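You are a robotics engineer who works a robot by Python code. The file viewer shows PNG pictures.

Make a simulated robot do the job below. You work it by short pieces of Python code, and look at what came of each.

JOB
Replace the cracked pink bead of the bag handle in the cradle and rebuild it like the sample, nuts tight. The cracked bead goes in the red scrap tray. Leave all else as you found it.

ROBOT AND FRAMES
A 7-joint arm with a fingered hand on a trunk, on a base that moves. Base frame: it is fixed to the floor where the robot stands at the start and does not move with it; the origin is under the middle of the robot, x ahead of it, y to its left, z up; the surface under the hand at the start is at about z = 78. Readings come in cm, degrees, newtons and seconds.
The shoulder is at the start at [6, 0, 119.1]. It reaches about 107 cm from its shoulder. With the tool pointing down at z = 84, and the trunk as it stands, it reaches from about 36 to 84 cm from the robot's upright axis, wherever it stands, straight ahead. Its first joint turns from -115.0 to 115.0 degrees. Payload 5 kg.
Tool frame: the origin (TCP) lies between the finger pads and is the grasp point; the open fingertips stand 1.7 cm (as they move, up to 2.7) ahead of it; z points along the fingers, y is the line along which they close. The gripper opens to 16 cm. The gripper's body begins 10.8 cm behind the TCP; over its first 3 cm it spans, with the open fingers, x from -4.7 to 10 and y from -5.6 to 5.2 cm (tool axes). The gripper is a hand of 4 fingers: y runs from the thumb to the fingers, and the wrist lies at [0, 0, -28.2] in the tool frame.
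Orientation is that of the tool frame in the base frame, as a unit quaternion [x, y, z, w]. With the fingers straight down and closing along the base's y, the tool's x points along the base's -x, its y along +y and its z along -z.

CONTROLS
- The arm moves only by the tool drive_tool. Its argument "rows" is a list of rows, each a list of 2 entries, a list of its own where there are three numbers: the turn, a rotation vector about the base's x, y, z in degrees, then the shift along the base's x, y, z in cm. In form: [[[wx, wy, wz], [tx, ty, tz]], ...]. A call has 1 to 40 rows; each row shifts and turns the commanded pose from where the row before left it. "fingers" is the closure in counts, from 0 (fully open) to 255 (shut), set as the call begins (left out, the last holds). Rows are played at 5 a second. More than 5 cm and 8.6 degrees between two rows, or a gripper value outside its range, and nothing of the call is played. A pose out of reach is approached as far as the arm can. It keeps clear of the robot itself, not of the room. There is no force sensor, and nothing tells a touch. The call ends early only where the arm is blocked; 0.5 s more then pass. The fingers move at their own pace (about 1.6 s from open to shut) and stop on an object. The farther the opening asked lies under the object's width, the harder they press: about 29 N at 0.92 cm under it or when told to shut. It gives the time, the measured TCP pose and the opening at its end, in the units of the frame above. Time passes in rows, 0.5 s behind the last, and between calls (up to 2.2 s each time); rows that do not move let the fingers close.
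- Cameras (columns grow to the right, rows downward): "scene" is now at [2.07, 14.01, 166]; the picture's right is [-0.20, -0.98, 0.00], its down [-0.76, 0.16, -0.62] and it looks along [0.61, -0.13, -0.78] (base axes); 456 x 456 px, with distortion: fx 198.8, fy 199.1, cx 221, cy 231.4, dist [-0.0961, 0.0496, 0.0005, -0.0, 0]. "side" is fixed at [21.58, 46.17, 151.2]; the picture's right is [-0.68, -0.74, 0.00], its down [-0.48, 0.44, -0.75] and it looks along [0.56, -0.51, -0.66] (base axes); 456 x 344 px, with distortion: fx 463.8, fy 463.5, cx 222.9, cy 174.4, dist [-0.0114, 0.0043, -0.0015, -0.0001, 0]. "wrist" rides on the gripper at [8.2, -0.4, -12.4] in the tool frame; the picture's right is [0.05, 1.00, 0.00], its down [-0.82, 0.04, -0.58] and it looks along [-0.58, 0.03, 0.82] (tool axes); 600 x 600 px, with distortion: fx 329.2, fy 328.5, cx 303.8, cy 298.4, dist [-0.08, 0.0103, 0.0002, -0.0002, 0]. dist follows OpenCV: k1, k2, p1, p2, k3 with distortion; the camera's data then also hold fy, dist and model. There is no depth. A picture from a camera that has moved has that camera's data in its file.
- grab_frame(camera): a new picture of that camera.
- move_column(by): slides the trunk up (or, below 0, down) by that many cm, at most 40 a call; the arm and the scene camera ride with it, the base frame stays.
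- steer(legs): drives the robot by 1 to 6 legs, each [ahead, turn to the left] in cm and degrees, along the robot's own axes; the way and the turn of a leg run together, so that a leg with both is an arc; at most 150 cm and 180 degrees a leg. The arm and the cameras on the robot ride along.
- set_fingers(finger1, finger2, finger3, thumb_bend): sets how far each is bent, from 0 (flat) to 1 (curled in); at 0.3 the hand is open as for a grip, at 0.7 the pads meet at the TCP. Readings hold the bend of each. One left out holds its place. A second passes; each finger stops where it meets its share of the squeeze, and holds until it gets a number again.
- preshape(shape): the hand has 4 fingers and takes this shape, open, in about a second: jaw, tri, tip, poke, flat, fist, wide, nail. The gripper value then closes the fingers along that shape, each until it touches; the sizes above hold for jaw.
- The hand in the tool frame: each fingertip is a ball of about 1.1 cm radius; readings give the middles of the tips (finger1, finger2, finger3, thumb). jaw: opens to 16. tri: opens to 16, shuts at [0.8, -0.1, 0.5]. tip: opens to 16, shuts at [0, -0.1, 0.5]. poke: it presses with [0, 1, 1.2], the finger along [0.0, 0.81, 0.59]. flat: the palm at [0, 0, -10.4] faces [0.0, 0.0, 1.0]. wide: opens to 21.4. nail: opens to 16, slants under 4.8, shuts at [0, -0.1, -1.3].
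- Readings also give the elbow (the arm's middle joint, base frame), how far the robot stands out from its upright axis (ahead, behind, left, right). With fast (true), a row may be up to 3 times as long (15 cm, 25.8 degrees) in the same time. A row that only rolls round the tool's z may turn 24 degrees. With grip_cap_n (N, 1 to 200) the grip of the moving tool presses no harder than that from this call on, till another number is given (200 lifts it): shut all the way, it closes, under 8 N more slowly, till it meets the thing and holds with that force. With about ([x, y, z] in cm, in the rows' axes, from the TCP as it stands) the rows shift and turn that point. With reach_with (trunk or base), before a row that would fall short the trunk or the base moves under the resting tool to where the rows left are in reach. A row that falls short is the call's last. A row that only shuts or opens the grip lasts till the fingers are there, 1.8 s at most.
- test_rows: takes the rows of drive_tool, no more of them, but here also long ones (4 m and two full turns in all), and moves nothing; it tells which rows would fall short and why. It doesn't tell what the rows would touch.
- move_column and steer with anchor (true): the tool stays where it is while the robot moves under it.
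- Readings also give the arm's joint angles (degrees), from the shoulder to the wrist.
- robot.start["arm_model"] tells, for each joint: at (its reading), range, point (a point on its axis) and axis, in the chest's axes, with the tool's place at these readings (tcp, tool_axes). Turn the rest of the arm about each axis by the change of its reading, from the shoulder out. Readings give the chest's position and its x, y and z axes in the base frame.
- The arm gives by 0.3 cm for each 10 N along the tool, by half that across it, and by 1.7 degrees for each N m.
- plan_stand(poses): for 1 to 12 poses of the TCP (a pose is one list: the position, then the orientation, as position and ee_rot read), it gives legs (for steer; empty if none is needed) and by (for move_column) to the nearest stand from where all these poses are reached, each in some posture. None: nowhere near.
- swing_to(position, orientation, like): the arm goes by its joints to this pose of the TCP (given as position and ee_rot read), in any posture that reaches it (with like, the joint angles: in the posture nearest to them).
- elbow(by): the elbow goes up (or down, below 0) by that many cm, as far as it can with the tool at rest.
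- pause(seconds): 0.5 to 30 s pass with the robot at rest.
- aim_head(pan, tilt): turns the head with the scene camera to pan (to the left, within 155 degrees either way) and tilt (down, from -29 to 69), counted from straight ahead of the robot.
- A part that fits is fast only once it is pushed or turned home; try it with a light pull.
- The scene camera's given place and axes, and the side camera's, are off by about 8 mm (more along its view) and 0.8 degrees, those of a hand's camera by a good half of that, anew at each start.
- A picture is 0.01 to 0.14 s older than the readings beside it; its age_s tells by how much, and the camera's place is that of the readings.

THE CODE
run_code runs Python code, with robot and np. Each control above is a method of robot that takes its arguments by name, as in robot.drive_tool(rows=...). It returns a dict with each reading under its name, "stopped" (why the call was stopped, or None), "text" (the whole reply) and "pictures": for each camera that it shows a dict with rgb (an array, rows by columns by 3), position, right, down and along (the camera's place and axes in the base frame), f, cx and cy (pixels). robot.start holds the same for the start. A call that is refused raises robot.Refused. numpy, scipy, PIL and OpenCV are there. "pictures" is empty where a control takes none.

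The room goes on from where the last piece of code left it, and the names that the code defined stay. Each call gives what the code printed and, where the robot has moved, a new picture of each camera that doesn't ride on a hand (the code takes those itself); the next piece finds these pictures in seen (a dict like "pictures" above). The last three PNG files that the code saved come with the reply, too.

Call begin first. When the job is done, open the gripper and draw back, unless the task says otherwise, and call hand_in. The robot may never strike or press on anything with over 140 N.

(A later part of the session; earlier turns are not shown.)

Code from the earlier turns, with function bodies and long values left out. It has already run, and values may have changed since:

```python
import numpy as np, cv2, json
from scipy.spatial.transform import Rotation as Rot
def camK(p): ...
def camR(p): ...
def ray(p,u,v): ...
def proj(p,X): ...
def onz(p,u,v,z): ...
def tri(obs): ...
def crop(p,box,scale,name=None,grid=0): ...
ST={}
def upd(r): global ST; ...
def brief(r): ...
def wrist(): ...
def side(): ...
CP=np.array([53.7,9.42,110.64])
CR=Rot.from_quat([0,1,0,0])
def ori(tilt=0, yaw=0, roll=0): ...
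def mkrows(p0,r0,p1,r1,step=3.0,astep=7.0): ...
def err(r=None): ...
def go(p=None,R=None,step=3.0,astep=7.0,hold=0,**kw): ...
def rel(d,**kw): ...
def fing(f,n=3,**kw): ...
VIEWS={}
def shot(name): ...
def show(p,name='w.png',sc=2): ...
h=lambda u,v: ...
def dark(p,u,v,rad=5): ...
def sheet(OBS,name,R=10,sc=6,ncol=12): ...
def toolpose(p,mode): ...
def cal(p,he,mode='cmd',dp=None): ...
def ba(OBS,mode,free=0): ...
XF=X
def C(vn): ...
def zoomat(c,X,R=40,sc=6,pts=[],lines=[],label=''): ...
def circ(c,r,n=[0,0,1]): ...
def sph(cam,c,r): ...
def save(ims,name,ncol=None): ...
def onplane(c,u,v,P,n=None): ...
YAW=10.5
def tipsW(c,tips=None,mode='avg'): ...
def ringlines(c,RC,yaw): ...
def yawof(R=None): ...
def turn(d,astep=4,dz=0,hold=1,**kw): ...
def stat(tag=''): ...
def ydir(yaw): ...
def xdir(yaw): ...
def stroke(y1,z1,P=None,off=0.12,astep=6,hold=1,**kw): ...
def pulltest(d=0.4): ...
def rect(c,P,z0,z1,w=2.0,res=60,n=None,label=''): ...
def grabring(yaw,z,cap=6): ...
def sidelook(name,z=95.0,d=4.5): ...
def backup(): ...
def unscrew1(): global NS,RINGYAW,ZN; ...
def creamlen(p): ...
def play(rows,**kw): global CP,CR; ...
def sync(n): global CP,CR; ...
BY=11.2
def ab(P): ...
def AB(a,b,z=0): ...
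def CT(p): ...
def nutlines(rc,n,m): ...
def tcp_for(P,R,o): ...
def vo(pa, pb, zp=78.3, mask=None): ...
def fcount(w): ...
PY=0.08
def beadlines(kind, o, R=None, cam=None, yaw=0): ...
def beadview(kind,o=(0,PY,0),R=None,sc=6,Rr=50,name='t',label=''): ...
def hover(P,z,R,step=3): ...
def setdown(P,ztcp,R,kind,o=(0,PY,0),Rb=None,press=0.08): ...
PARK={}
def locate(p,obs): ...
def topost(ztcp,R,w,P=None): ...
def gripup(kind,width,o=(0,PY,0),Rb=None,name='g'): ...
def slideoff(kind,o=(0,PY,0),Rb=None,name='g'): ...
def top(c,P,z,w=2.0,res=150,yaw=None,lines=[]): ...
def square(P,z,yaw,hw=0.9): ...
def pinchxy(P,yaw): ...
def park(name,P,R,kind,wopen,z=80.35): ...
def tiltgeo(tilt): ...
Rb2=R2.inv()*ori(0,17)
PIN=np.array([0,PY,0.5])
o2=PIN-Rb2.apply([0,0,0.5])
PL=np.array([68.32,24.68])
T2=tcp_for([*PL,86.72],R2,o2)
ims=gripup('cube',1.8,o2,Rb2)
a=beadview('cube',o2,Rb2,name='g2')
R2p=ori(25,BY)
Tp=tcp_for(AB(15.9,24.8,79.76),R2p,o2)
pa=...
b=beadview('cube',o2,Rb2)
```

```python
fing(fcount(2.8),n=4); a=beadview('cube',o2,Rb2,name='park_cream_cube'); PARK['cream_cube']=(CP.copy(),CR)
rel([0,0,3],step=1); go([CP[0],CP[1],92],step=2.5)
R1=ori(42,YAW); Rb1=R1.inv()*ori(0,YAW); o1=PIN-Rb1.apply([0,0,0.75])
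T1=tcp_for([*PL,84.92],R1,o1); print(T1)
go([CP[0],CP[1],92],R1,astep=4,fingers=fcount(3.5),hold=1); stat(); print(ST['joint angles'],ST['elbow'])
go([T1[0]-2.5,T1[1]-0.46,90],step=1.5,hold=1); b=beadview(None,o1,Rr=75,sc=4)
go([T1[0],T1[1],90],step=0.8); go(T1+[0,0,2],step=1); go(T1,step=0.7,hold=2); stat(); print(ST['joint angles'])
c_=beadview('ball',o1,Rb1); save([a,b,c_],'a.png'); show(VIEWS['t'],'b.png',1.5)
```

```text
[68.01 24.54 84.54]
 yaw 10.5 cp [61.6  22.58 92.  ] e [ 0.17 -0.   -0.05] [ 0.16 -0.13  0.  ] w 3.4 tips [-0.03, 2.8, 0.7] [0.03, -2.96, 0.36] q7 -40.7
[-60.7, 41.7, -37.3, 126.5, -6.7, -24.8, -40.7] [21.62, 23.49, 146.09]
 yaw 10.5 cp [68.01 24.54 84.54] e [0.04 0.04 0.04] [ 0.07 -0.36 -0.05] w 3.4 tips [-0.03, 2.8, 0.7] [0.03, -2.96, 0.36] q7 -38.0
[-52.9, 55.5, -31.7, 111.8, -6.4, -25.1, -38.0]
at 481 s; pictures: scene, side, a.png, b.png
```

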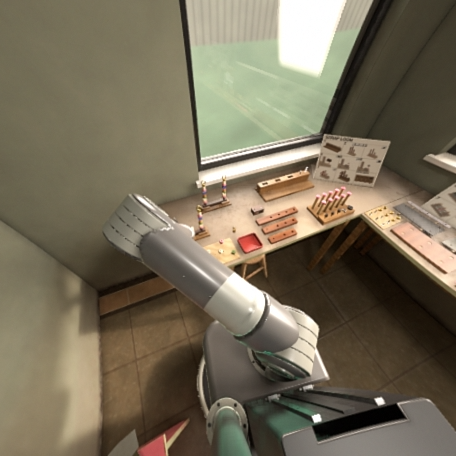

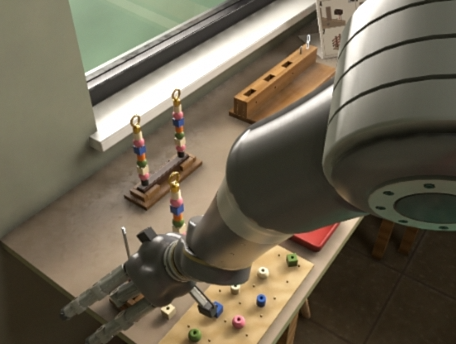

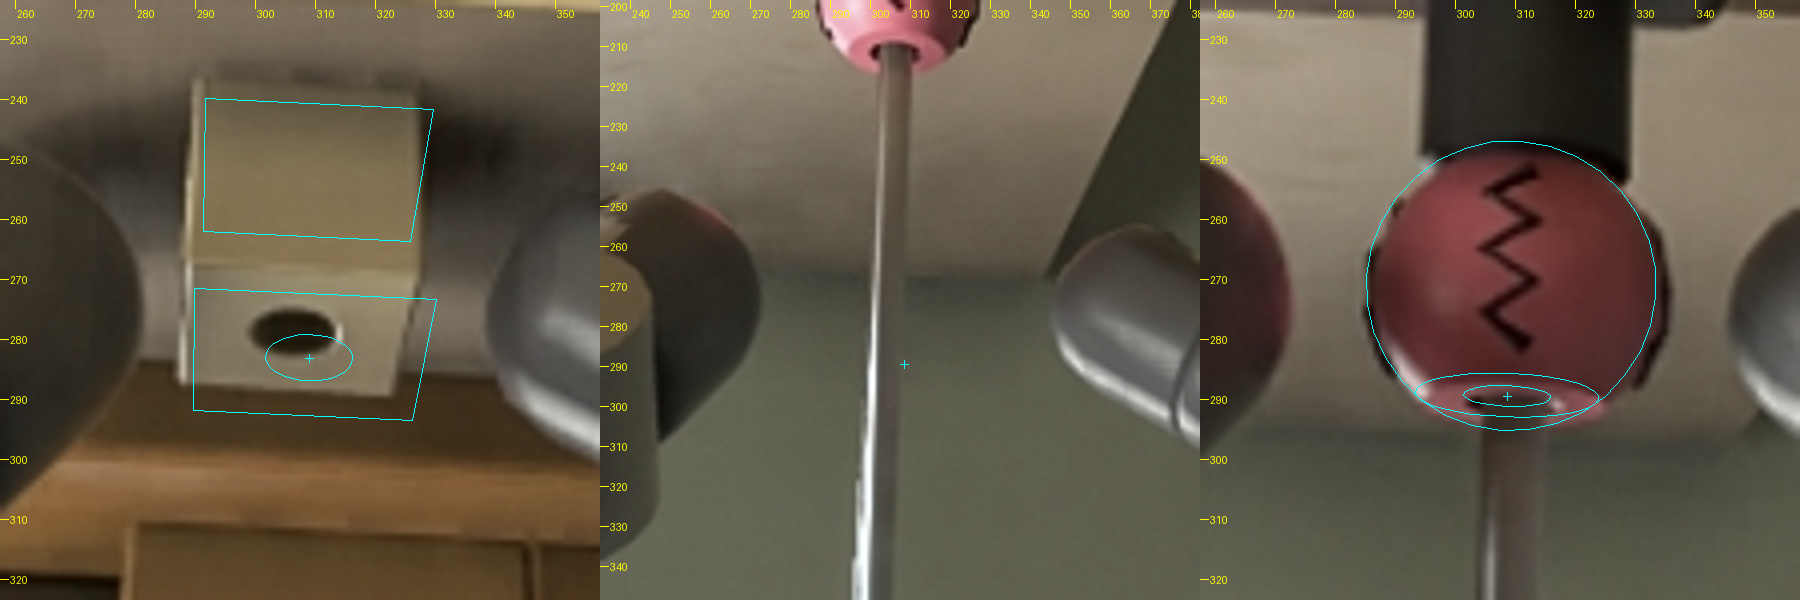

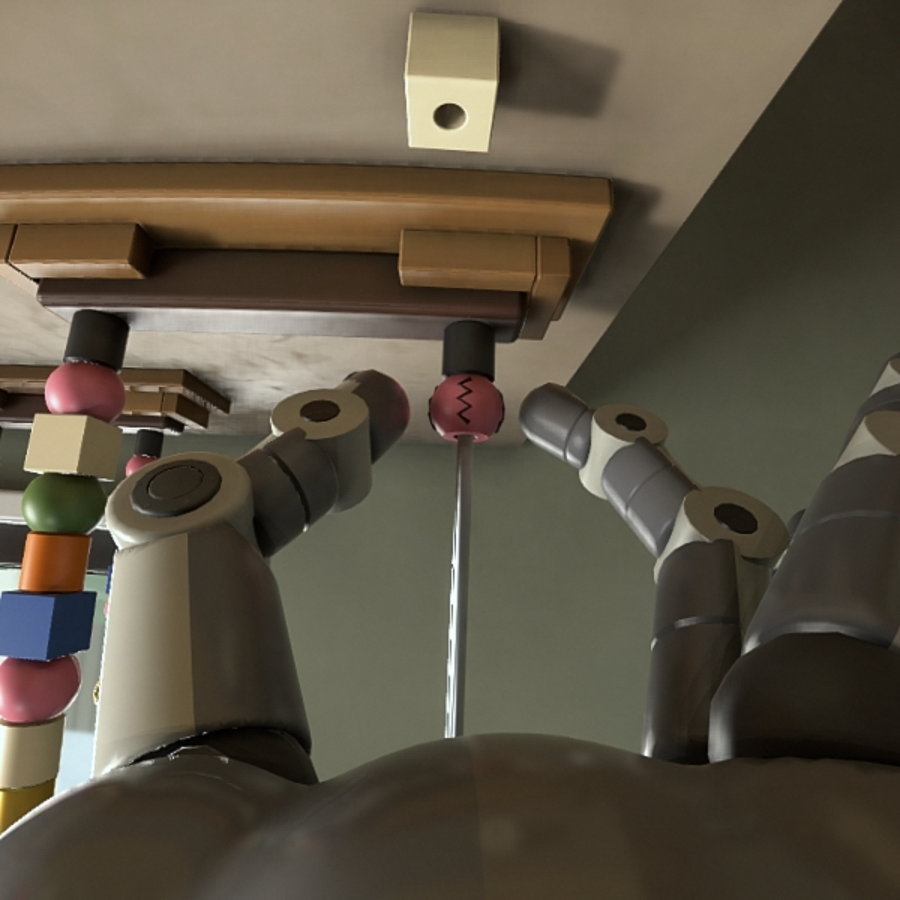

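```python
ims=gripup('ball',2.3,o1,Rb1)
go([CP[0],CP[1],92],step=0.5,hold=1); stat(); ims.append(beadview('ball',o1,Rb1))
go([CP[0],CP[1],99.5],step=0.5,hold=1); stat(); ims.append(beadview('ball',o1,Rb1,name='g1'))
save(ims,'a.png',2); show(VIEWS['g1'],'b.png',1.5)
```

```text
yaw 10.5 cp [68.01 24.54 84.54] e [0.04 0.06 0.02] [ 0.07 -0.36 -0.05] w 1.96 tips [0.08, 1.88, 0.51] [0.04, -2.18, 0.37] q7 -38.0
 yaw 10.5 cp [68.01 24.54 92.  ] e [-0.07  0.15  0.03] [ 0.07 -0.36 -0.05] w 1.92 tips [0.08, 1.88, 0.51] [0.04, -2.18, 0.37] q7 -40.5
 yaw 10.5 cp [68.01 24.54 99.5 ] e [0.   0.06 0.1 ] [ 0.18 -0.35 -0.  ] w 1.92 tips [0.08, 1.88, 0.51] [0.04, -2.18, 0.37] q7 -43.7
at 492 s; pictures: scene, side, a.png, b.png
```

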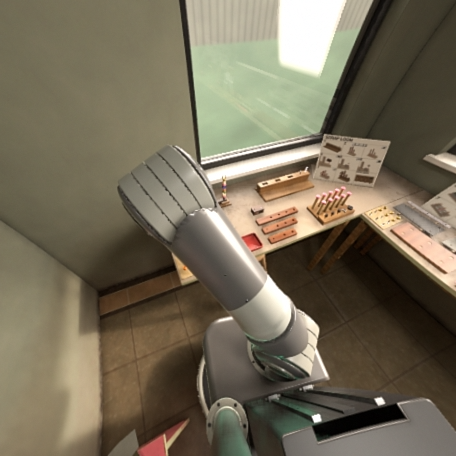

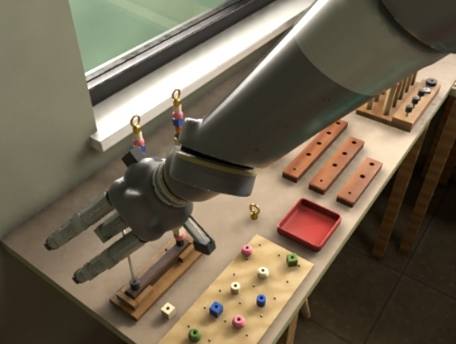

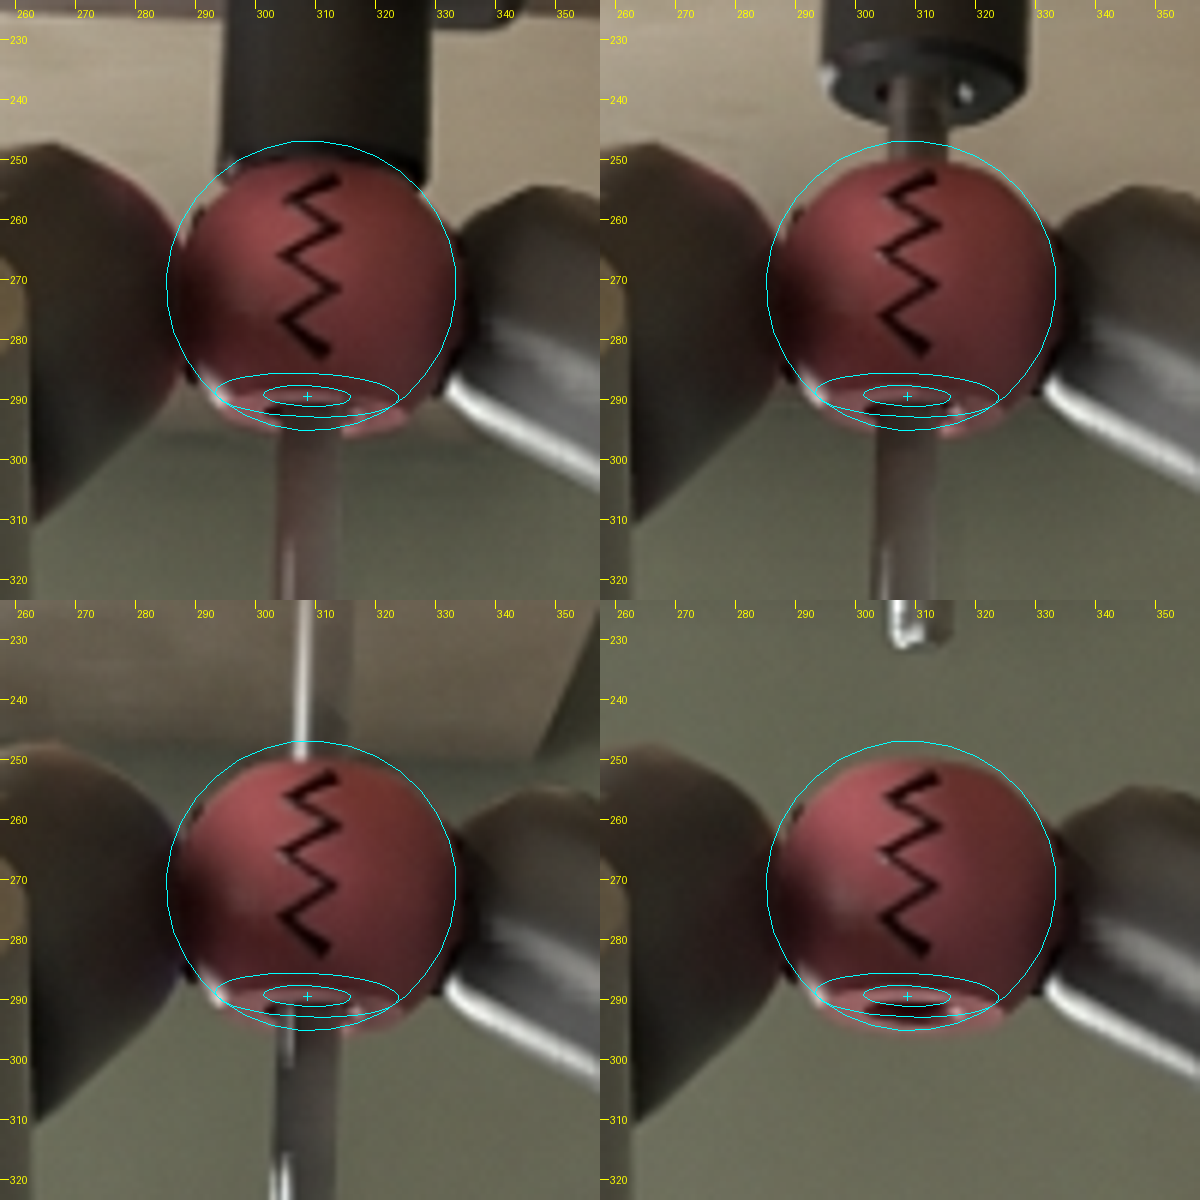

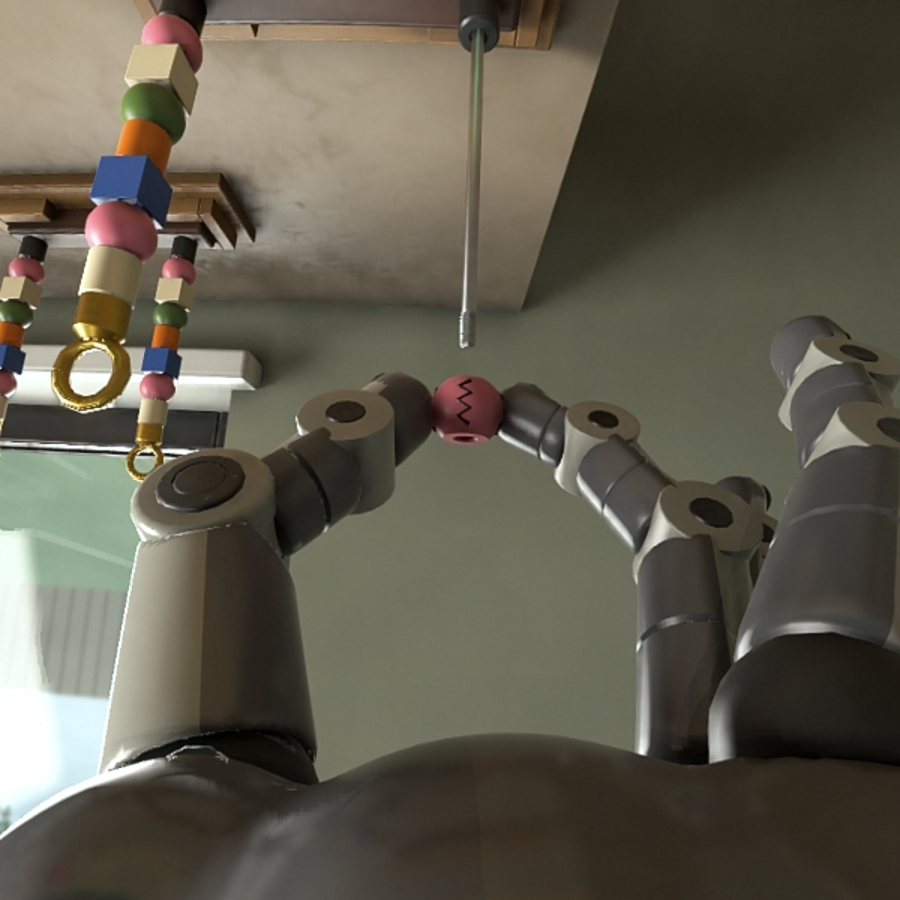

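```python
cs=[((190,294),(95,347)),((343,259),(266,307)),((389,410),(325,474)),((251,431),(176,495))]
TC=[]
for a,b in cs:
    X,e=tri([(C('v0'),*h(*a)),(C('v1'),*h(*b))]); TC.append(onz(C('v1'),*h(*b),80.0)); print(ab(X),e,ab(TC[-1]))
TRAY=np.mean(TC,0); print(ab(TRAY))
rel([0,0,2]); go([60,22,103],ori(15,YAW),astep=5)
RT=ori(0,BY)*Rot.from_euler('x',-12,degrees=True)
Pt=TRAY+0.6*ydir(BY)
go(tcp_for([Pt[0],Pt[1],100],RT,PIN),RT,step=2.5); go(tcp_for([Pt[0],Pt[1],84],RT,PIN),step=2.5,hold=1); stat()
shot('tr'); show(VIEWS['tr'],'b.png',1.5)
```

```text
[  0.81 -13.16  80.08] [0.059382246841510895, 0.059382246841502874] [  0.77 -13.24  80.  ]
[ 0.91 -3.59 77.56] [0.01319151161593004, 0.013191511615948476] [ 0.6  -2.29 80.  ]
[10.53 -2.88 79.94] [0.0728363770230024, 0.072836377022968] [10.57 -2.81 80.  ]
[ 10.32 -13.2   80.03] [0.0517897130531099, 0.05178971305311895] [ 10.38 -13.2   80.  ]
[ 5.58 -7.89 80.  ]
 yaw 11.2 cp [ 57.93 -10.96  84.47] e [-0.06  0.03 -0.1 ] [-0.11 -0.03 -0.01] w 1.92 tips [0.08, 1.88, 0.51] [0.04, -2.18, 0.37] q7 -135.2
at 499 s; pictures: scene, side, b.png
```

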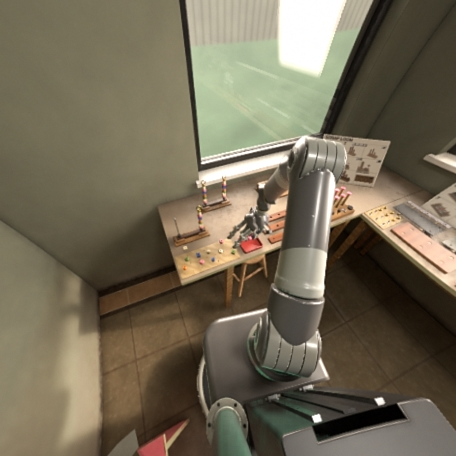

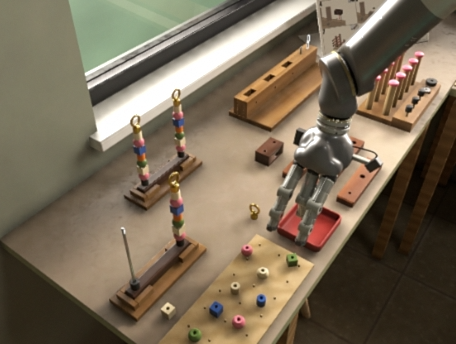

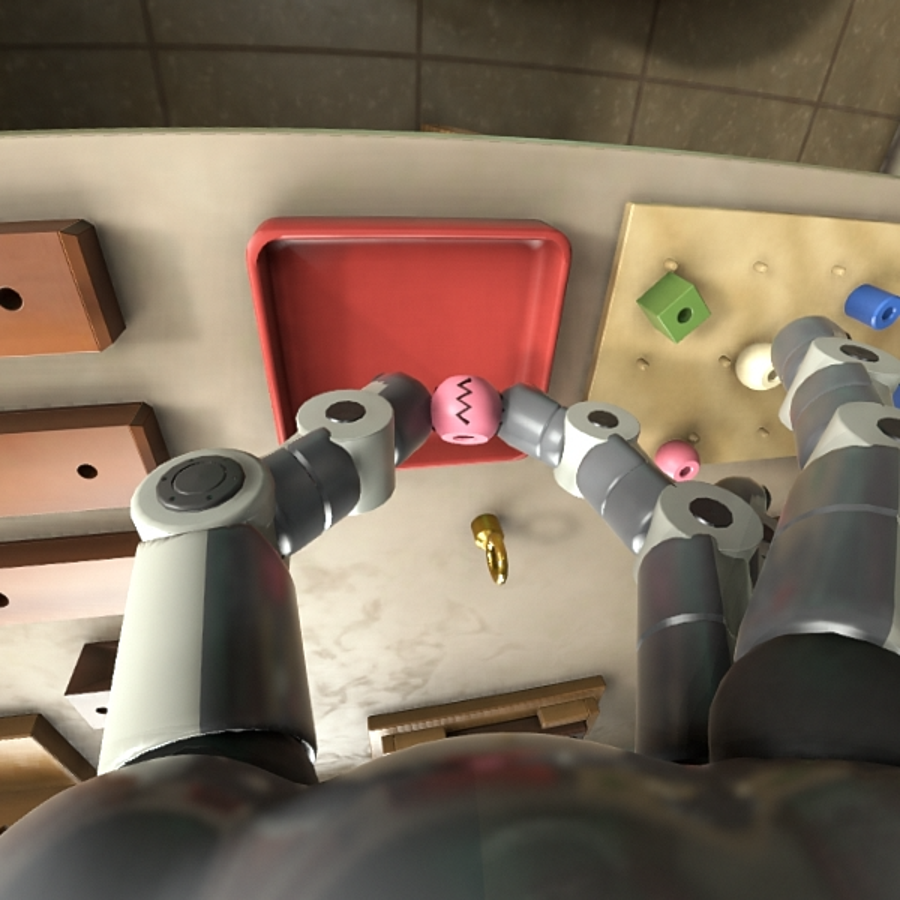

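```python
go(tcp_for([Pt[0],Pt[1],80.5],RT,PIN),step=0.8,hold=1); stat()
fing(fcount(3.2),n=6); rel([0,0,4],step=1.2); rel([0,0,5],hold=2)
shot('tr2'); show(VIEWS['tr2'],'b.png',1.5)
```

```text
yaw 11.2 cp [ 57.93 -10.96  80.97] e [ 0.01 -0.05  0.28] [-0.11 -0.03 -0.01] w 1.92 tips [0.08, 1.88, 0.51] [0.04, -2.18, 0.37] q7 -134.4
at 506 s; pictures: scene, side, b.png
```

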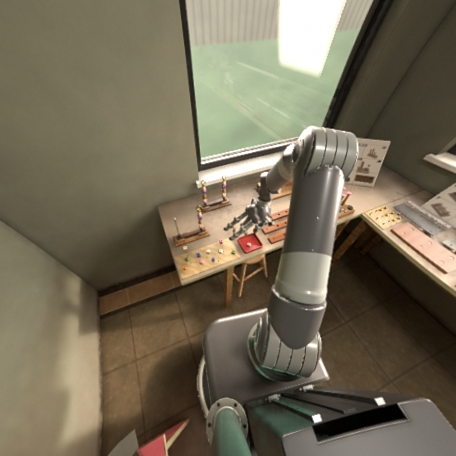

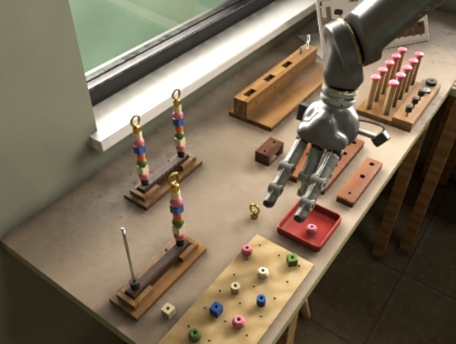

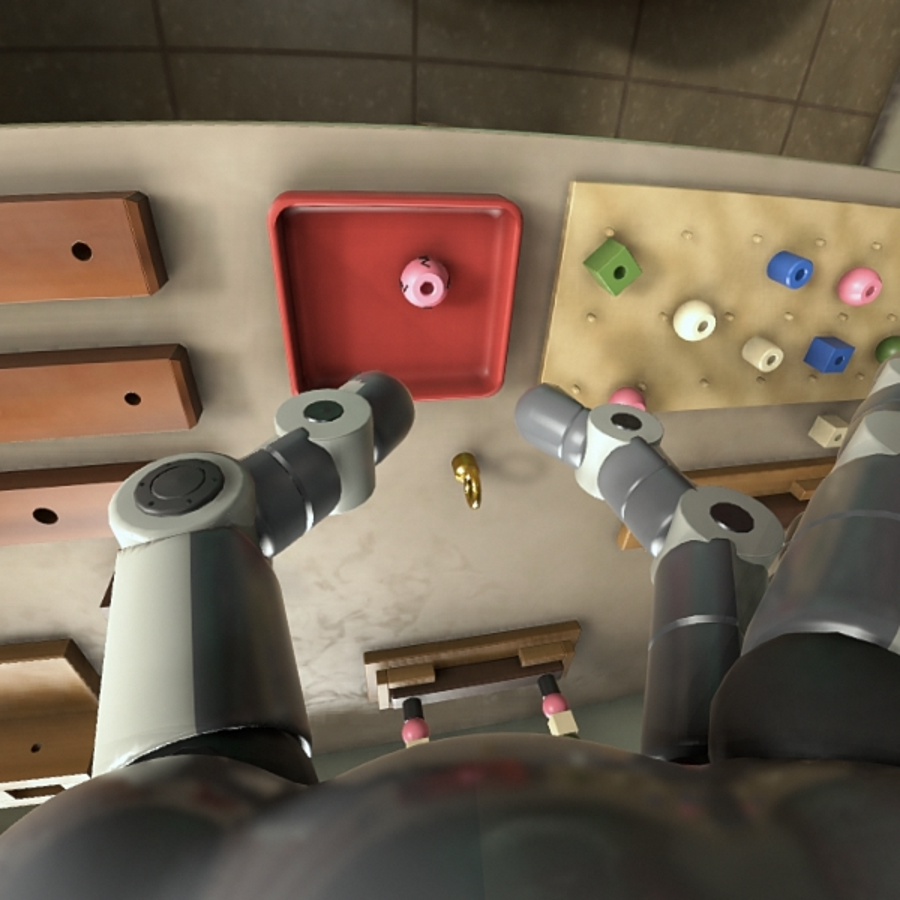

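```python
def findhole(c,X,rad=None):
    u,v=proj(c,X)[0]; d=np.linalg.norm(np.array(X)-c['position']); rad=rad or int(round(329/d*0.55))
    u,v=dark(c,u,v,rad); return onz(c,u,v,X[2]),(u,v)
YP=BY-95
go([58,-6,93],ori(0,-35),fingers=fcount(3.3)); Pp=pinchxy(XF['pink'],YP)
go([*Pp,92],ori(0,YP)); go([*Pp,83.5],step=2,hold=2); stat()
shot('k1'); c=C('k1'); X,uv=findhole(c,XF['pink']); print(X,uv)
save([zoomat(c,X,(60,60),6,pts=[X,XF['pink']])],'a.png'); show(c,'b.png',1.5)
```

```text
yaw -83.8 cp [61.74  2.98 83.5 ] e [ 0.07  0.13 -0.03] [-0.17  0.15  0.45] w 3.36 tips [0.0, 2.71, 0.6] [0.06, -2.87, 0.38] q7 -31.0
[61.8   2.87 80.25] (np.float64(307.26160543311494), np.float64(250.6707185080343))
at 511 s; pictures: scene, side, a.png, b.png
```

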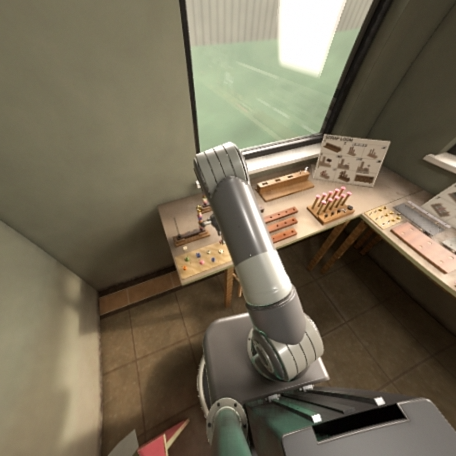

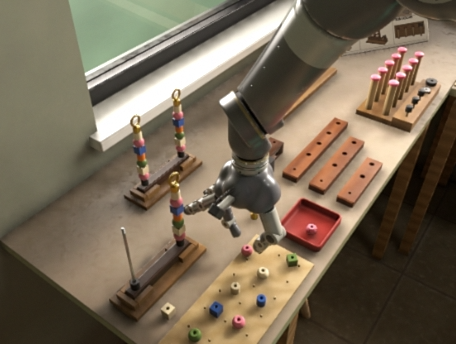

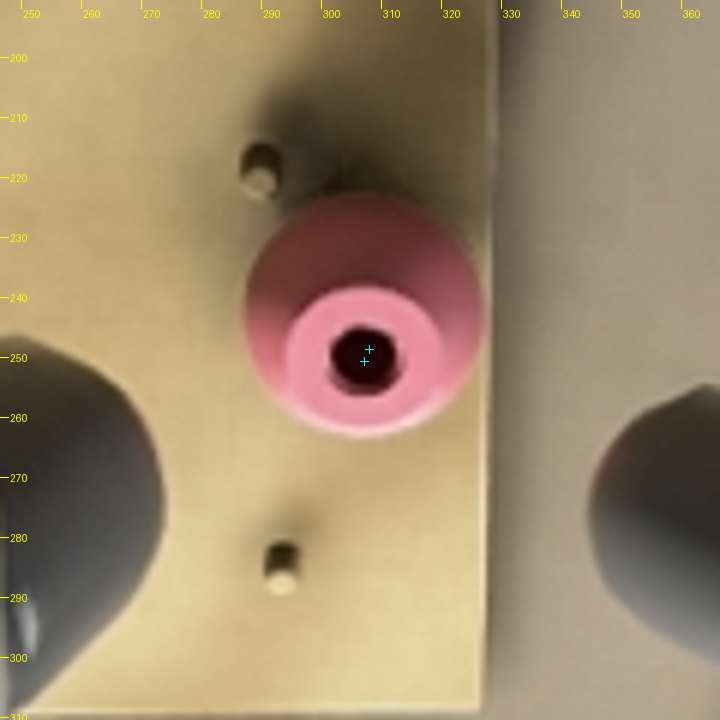

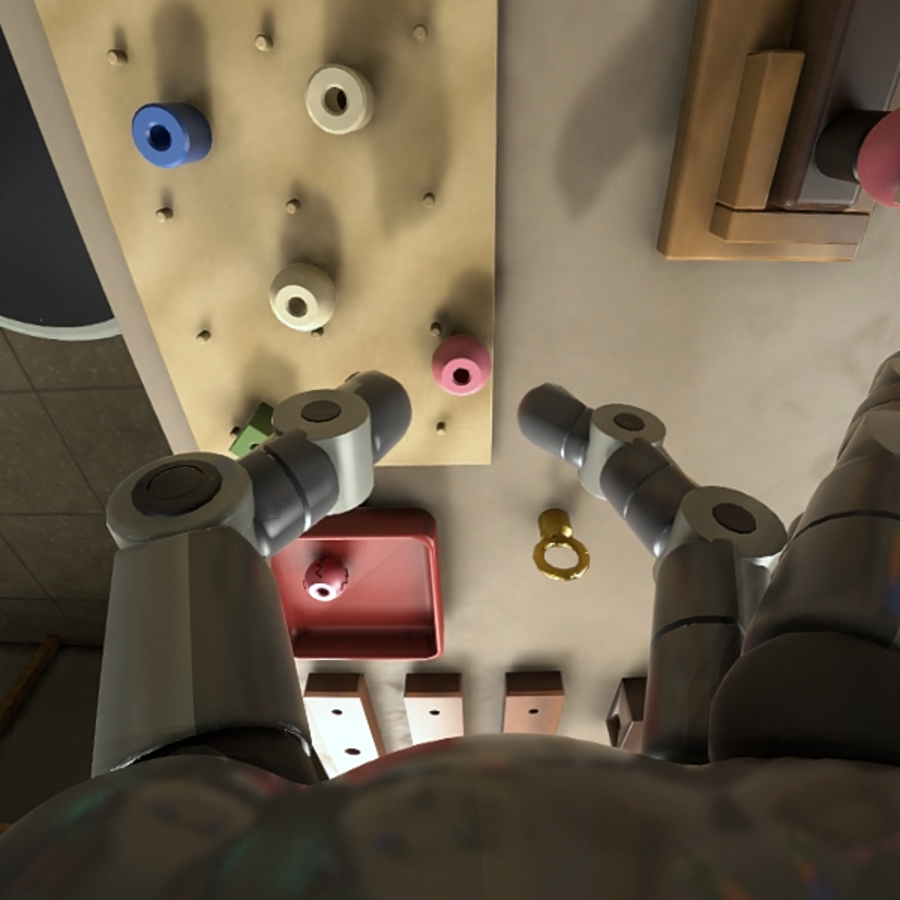

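```python
Pp=pinchxy(X,YP)
go([*Pp,81.2],step=0.8); go([*Pp,80.4],step=0.3,hold=2); stat()
oB=np.array([0,PY,0.18])
save([beadview('ball',oB,sc=8)],'a.png')
```

```text
yaw -83.8 cp [61.72  2.85 80.4 ] e [0.   0.16 0.08] [-0.17  0.15  0.45] w 3.39 tips [0.0, 2.71, 0.6] [0.06, -2.87, 0.38] q7 -30.9
at 513 s; pictures: scene, side, a.png
```

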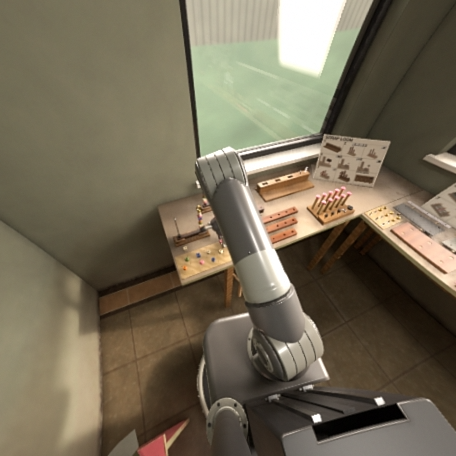

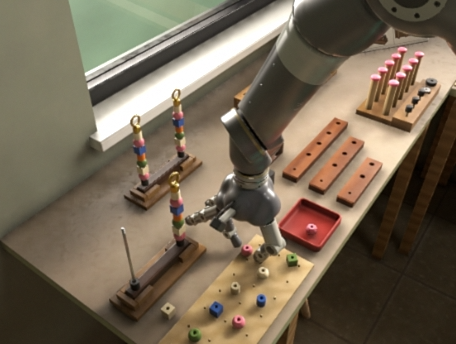

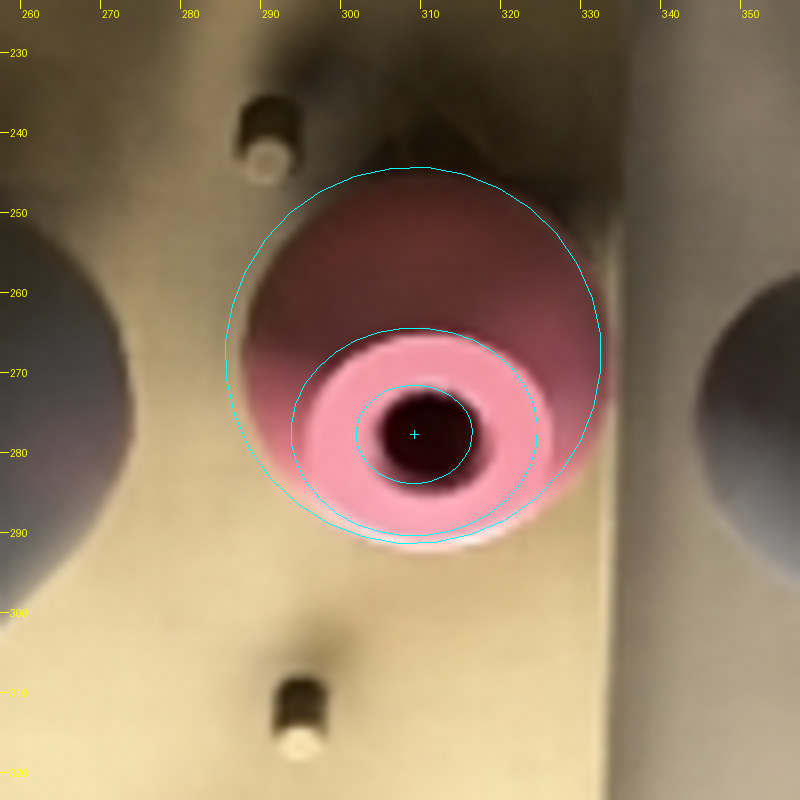

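```python
rel(0.09*ydir(YP)+0.03*xdir(YP),hold=1); a=beadview('ball',oB)
fing(fcount(1.6),n=8,grip_cap_n=5); stat(); b=beadview('ball',oB)
rel([0,0,2.5],step=0.5,hold=1); stat(); c_=beadview('ball',oB,name='k2')
save([a,b,c_],'a.png')
```

```text
yaw -83.8 cp [61.81  2.83 80.4 ] e [0.07 0.05 0.06] [-0.17  0.15  0.45] w 1.93 tips [-0.11, 1.85, 0.56] [-0.01, -2.24, 0.41] q7 -31.0
 yaw -83.8 cp [61.81  2.83 82.9 ] e [-0.13  0.01 -0.02] [-0.25  0.06  0.29] w 1.97 tips [-0.11, 1.85, 0.56] [0.05, -2.31, 0.42] q7 -30.9
at 517 s; pictures: scene, side, a.png
```

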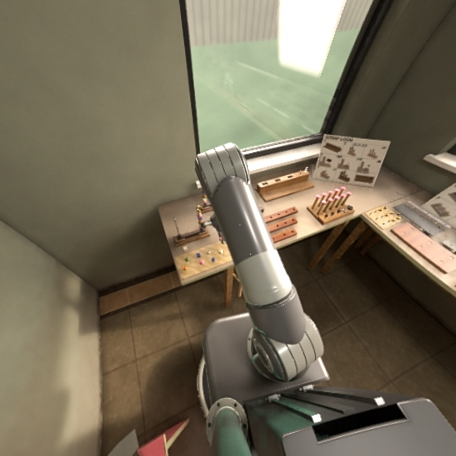

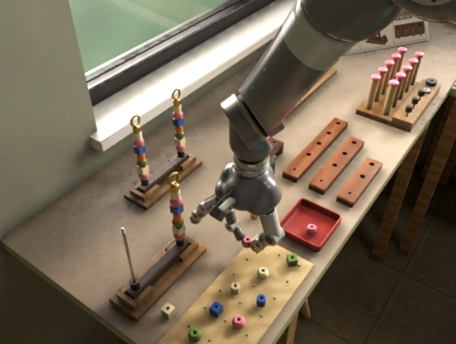

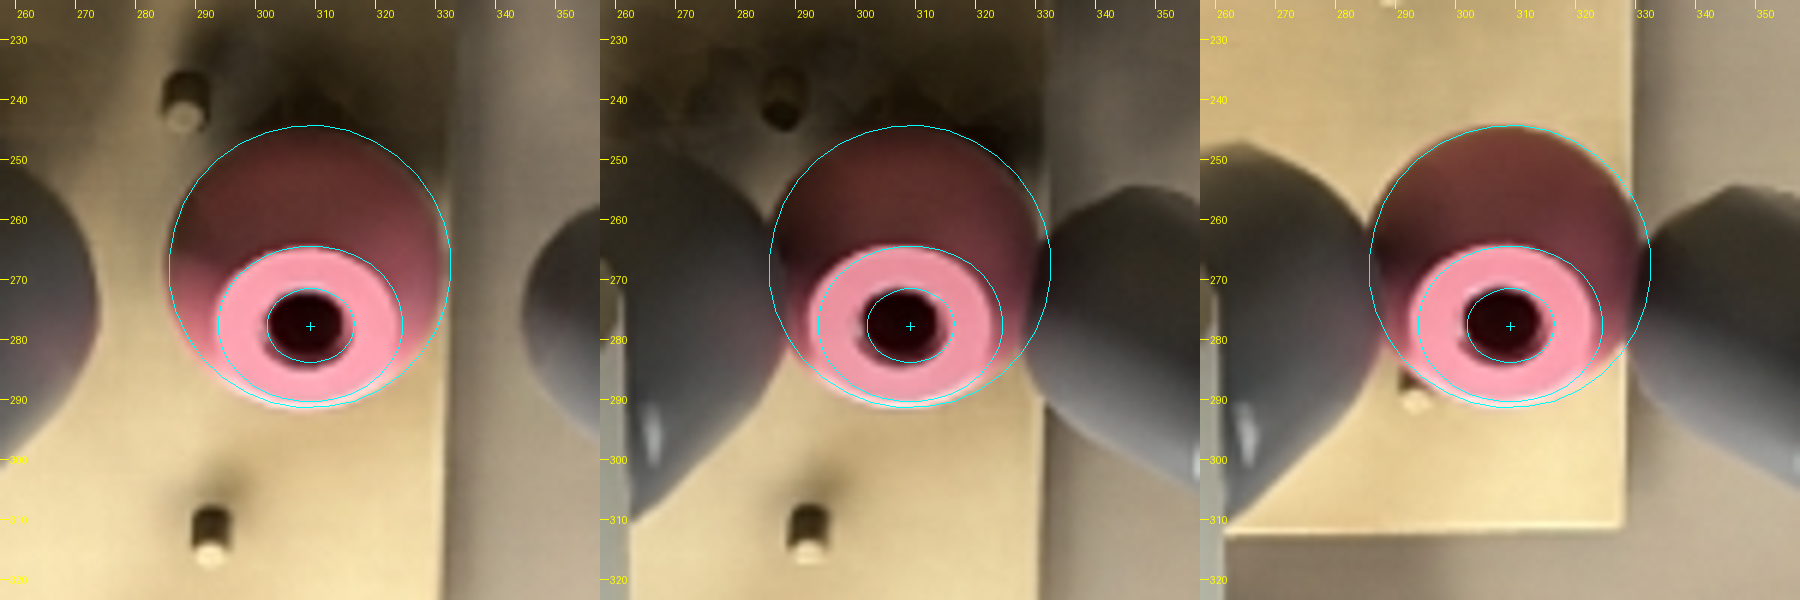

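```python
go([CP[0],CP[1],104],step=3); go([64,18,104],ori(0,YAW),astep=6,step=2.5)
ZT=96.9
go([PL[0],PL[1],103]); go([PL[0],PL[1],100.9],step=0.7,hold=2); stat()
def toolpt(p,u,v,zt): return onz(CT(p),u,v,zt)
def tipview(name='t',oB=oB,kind='ball',Rb=None,sc=8):
    p=shot(name); c=C(name); ct=CT(p); t,Rt=toolpose(p,'avg')
    tip=Rt.inv().apply(np.array([PL[0],PL[1],ZT])-t)
    return zoomat(ct,[0,0,2.2],(40,55),sc,pts=[oB,tip],lines=beadlines(kind,oB,Rb,ct)+[circ(tip,0.22,Rt.inv().apply([0,0,1]))])
oB=np.array([0,0.02,0.18]); save([tipview('k3',oB)],'a.png'); show(VIEWS['k3'],'b.png',1.5)
```

```text
yaw 10.5 cp [ 68.32  24.68 100.9 ] e [ 0.04  0.14 -0.05] [-0.1  -0.13 -0.28] w 1.83 tips [-0.04, 1.94, 0.59] [0.05, -2.08, 0.38] q7 -99.5
at 525 s; pictures: scene, side, a.png, b.png
```

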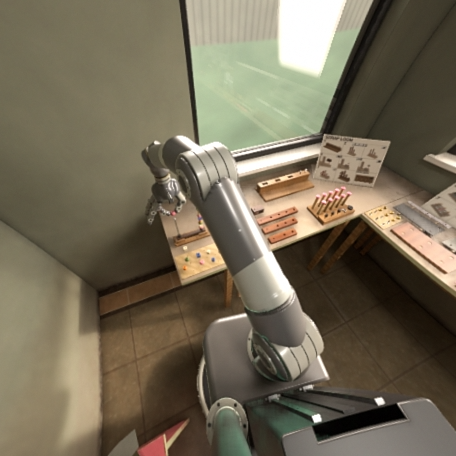

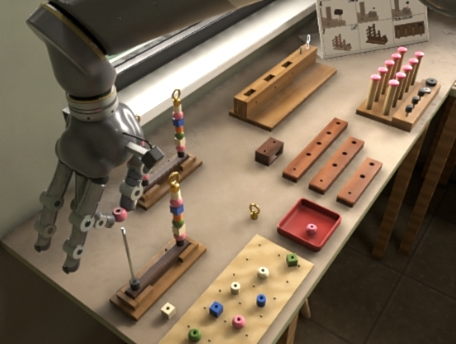

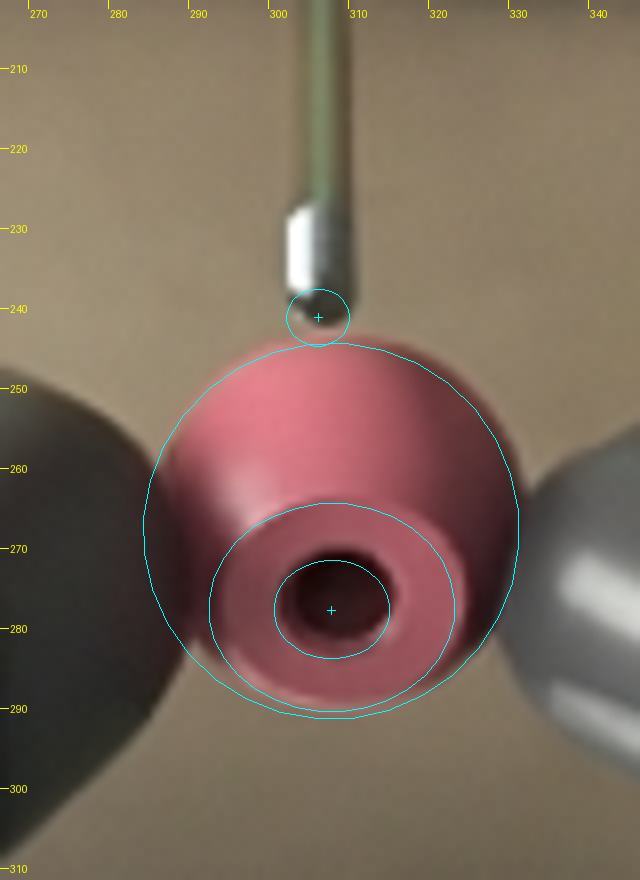

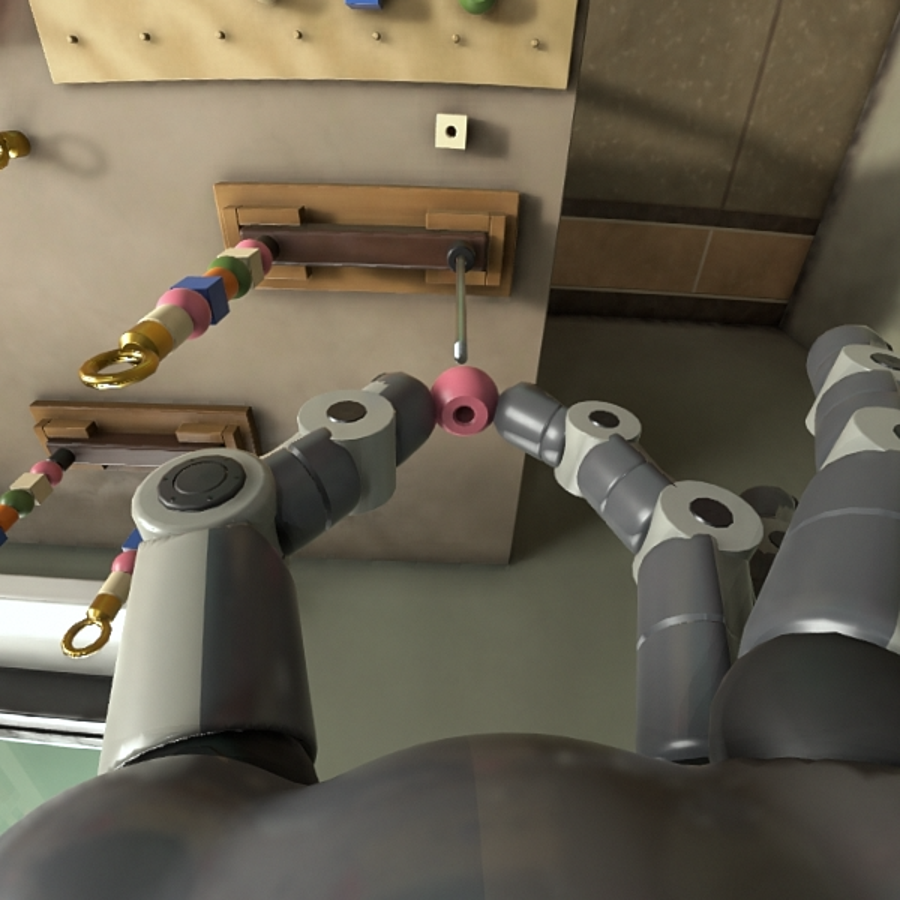

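```python
p=VIEWS['k3']; t,Rt=toolpose(p,'avg'); zt=t[2]-ZT
tip=toolpt(p,306.7,239.6,zt); bc=toolpt(p,308.7,266.2,1.15); bt=toolpt(p,309,276.3,0.25); print(tip,bc,bt)
bb=2*bc-bt; d=tip-bb; d[2]=0; print('bottom',bb,'d',d)
dw=Rt.apply(d); rel(dw+[0,0,-0.8],step=0.4,hold=1); pb=shot('k4'); print('cmd',dw,'vo',vo(p,pb,79)); a=tipview('t',bt)
rel([0,0,-0.85],step=0.4,hold=1); pb=shot('k4'); print('vo',vo(p,pb,79)); stat(); b=tipview('t',bt)
save([a,b],'a.png')
```

```text
[ 0.14 -0.04  3.97] [0.06 0.06 1.15] [0.04 0.07 0.25]
bottom [0.09 0.05 2.05] d [ 0.05 -0.09  0.  ]
cmd [-0.03 -0.1   0.  ] vo [ 0.02 -0.13 -0.83 -0.03  0.17 -0.03]
vo [ 0.39 -0.21 -1.72 -0.    0.79 -0.01]
 yaw 10.5 cp [68.29 24.58 99.25] e [ 0.    0.04 -0.04] [-0.1  -0.13 -0.28] w 1.83 tips [-0.04, 1.94, 0.59] [0.05, -2.08, 0.38] q7 -98.7
at 527 s; pictures: scene, side, a.png
```

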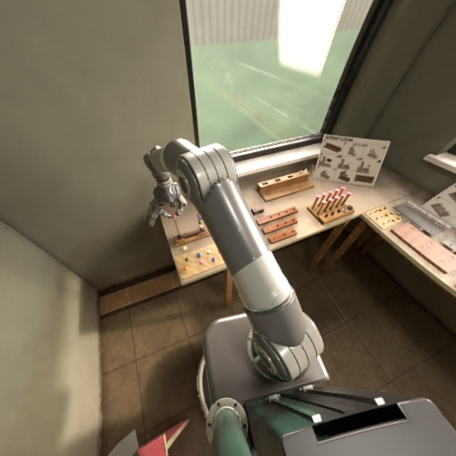

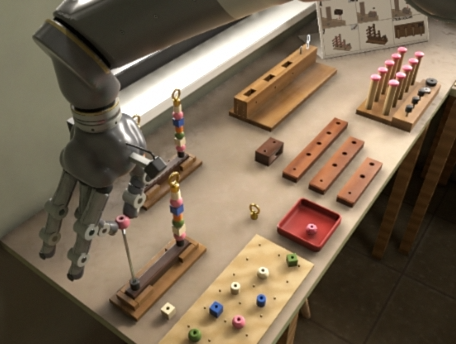

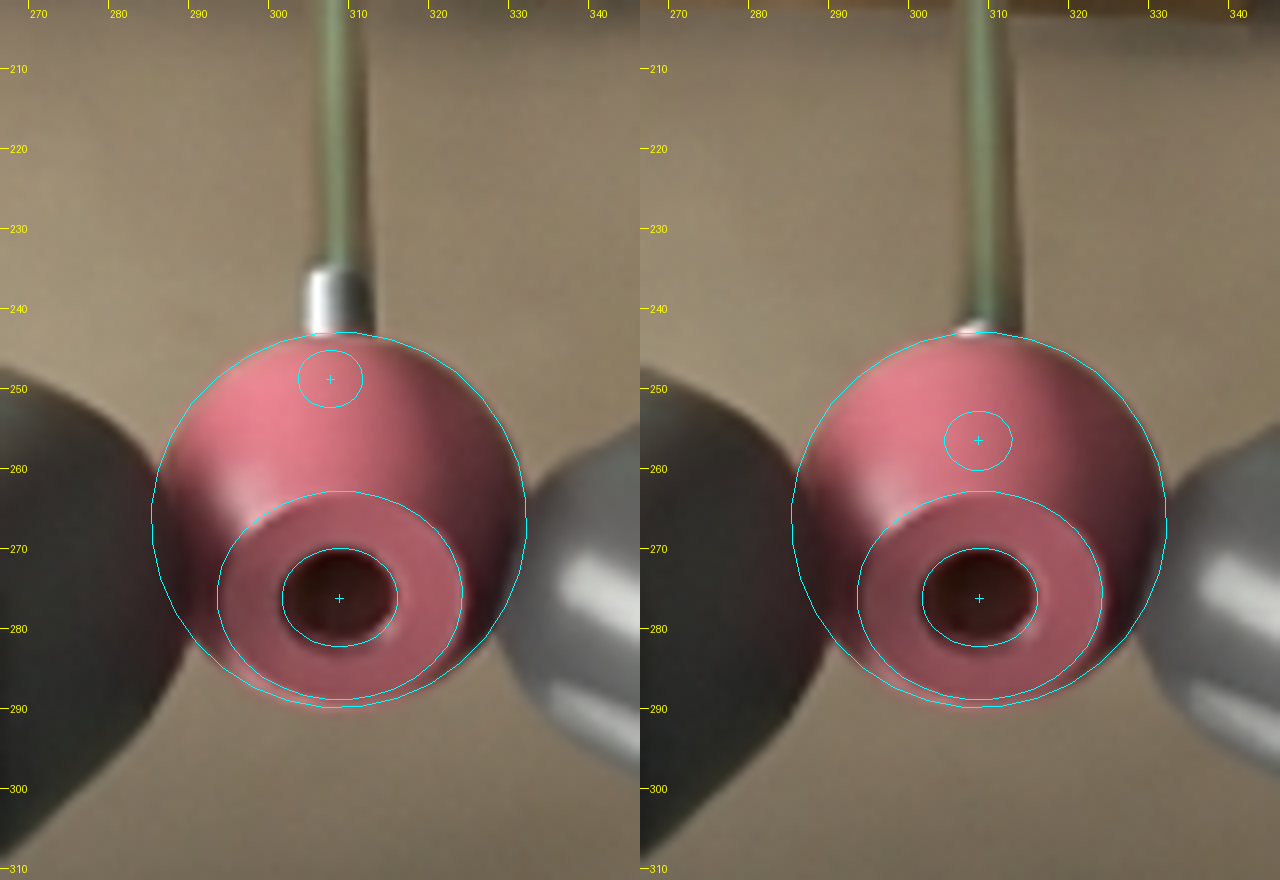

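```python
ims=[]
rel(0.06*ydir(YAW)+[0,0,-0.25],hold=1); stat(); ims.append(tipview('t',bt,sc=5))
for i in range(3):
    rel([0,0,-0.25],hold=1); stat(); ims.append(tipview('t',bt,sc=5))
    if err()[0][2]>0.3: break
save(ims,'a.png')
```

```text
yaw 10.5 cp [68.28 24.64 99.  ] e [0.09 0.11 0.08] [-0.1  -0.13 -0.28] w 1.83 tips [-0.04, 1.94, 0.59] [0.05, -2.08, 0.38] q7 -98.6
 yaw 10.5 cp [68.28 24.64 98.75] e [-0.03  0.17 -0.04] [-0.1  -0.13 -0.28] w 1.83 tips [-0.04, 1.94, 0.59] [0.05, -2.08, 0.38] q7 -98.4
 yaw 10.5 cp [68.28 24.64 98.5 ] e [ 0.11  0.07 -0.05] [-0.1  -0.13 -0.28] w 1.83 tips [-0.04, 1.94, 0.59] [0.05, -2.08, 0.38] q7 -98.3
 yaw 10.5 cp [68.28 24.64 98.25] e [ 0.05  0.17 -0.04] [-0.1  -0.13 -0.28] w 1.86 tips [-0.04, 1.94, 0.59] [0.05, -2.08, 0.38] q7 -98.2
at 530 s; pictures: scene, side, a.png
```

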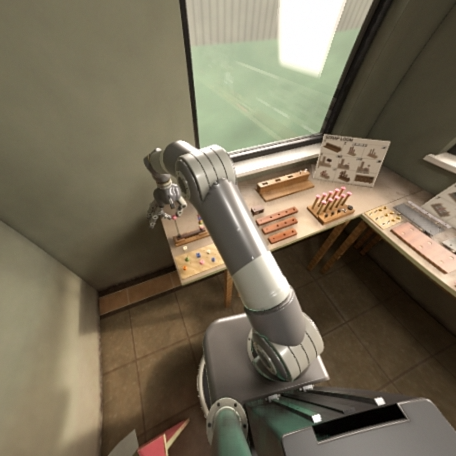

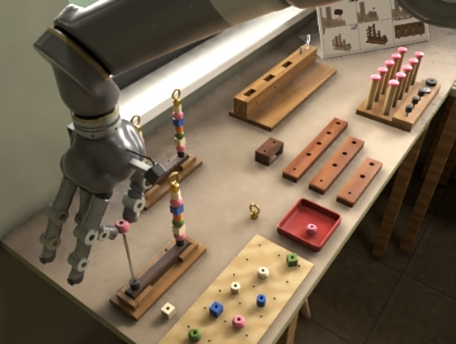

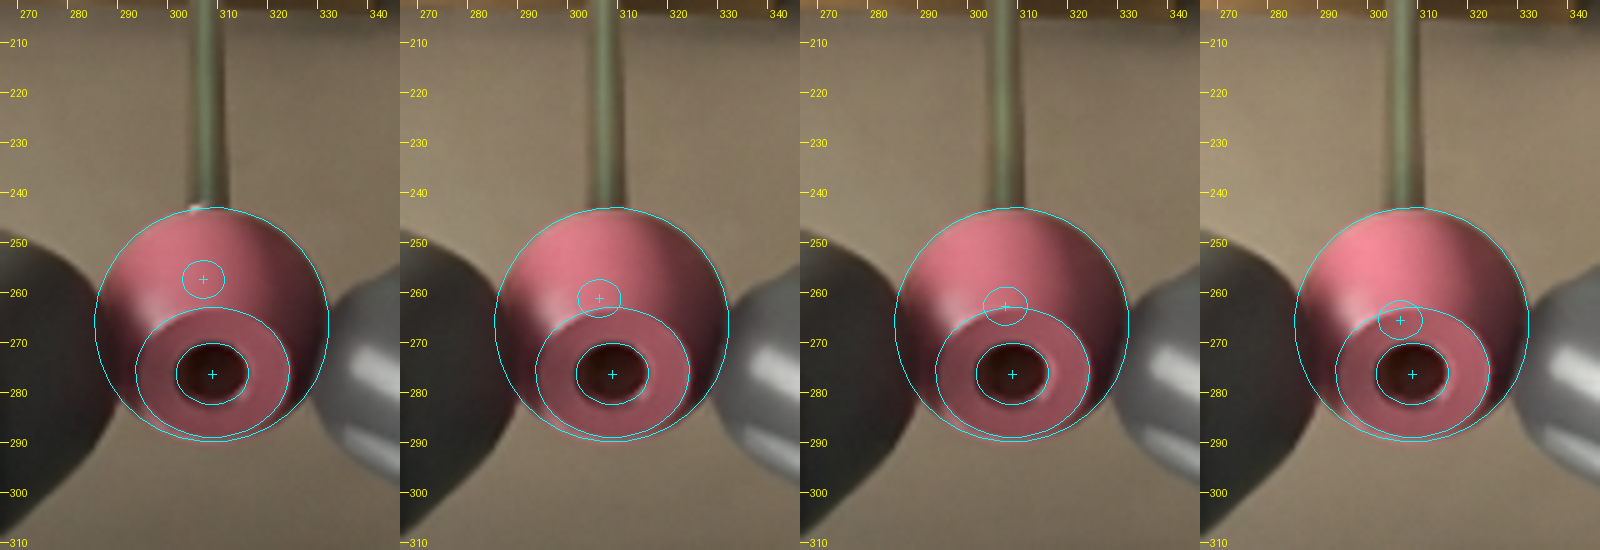

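```python
go([CP[0],CP[1]-0.03,96.0],step=0.4,hold=1); stat(); a=tipview('t',bt,sc=5)
go([CP[0],CP[1],87.4],step=0.6,hold=1); stat(); b=zoomat(CT(shot('t')),[0,0,2.2],(40,55),5)
fing(fcount(3.4),n=5); c_=zoomat(CT(shot('t')),[0,0,2.2],(40,55),5)
go([CP[0],CP[1],101.5],step=2,hold=1); 
save([a,b,c_],'a.png'); show(shot('k5'),'b.png',1.5)
```

```text
yaw 10.5 cp [68.28 24.61 96.  ] e [0.02 0.01 0.07] [-0.1  -0.13 -0.28] w 1.86 tips [-0.04, 1.94, 0.59] [0.05, -2.08, 0.38] q7 -97.2
 yaw 10.5 cp [68.28 24.61 87.4 ] e [-0.03  0.06  0.02] [-0.1  -0.13 -0.28] w 1.87 tips [-0.04, 1.94, 0.59] [0.05, -2.08, 0.38] q7 -94.6
at 539 s; pictures: scene, side, a.png, b.png
```

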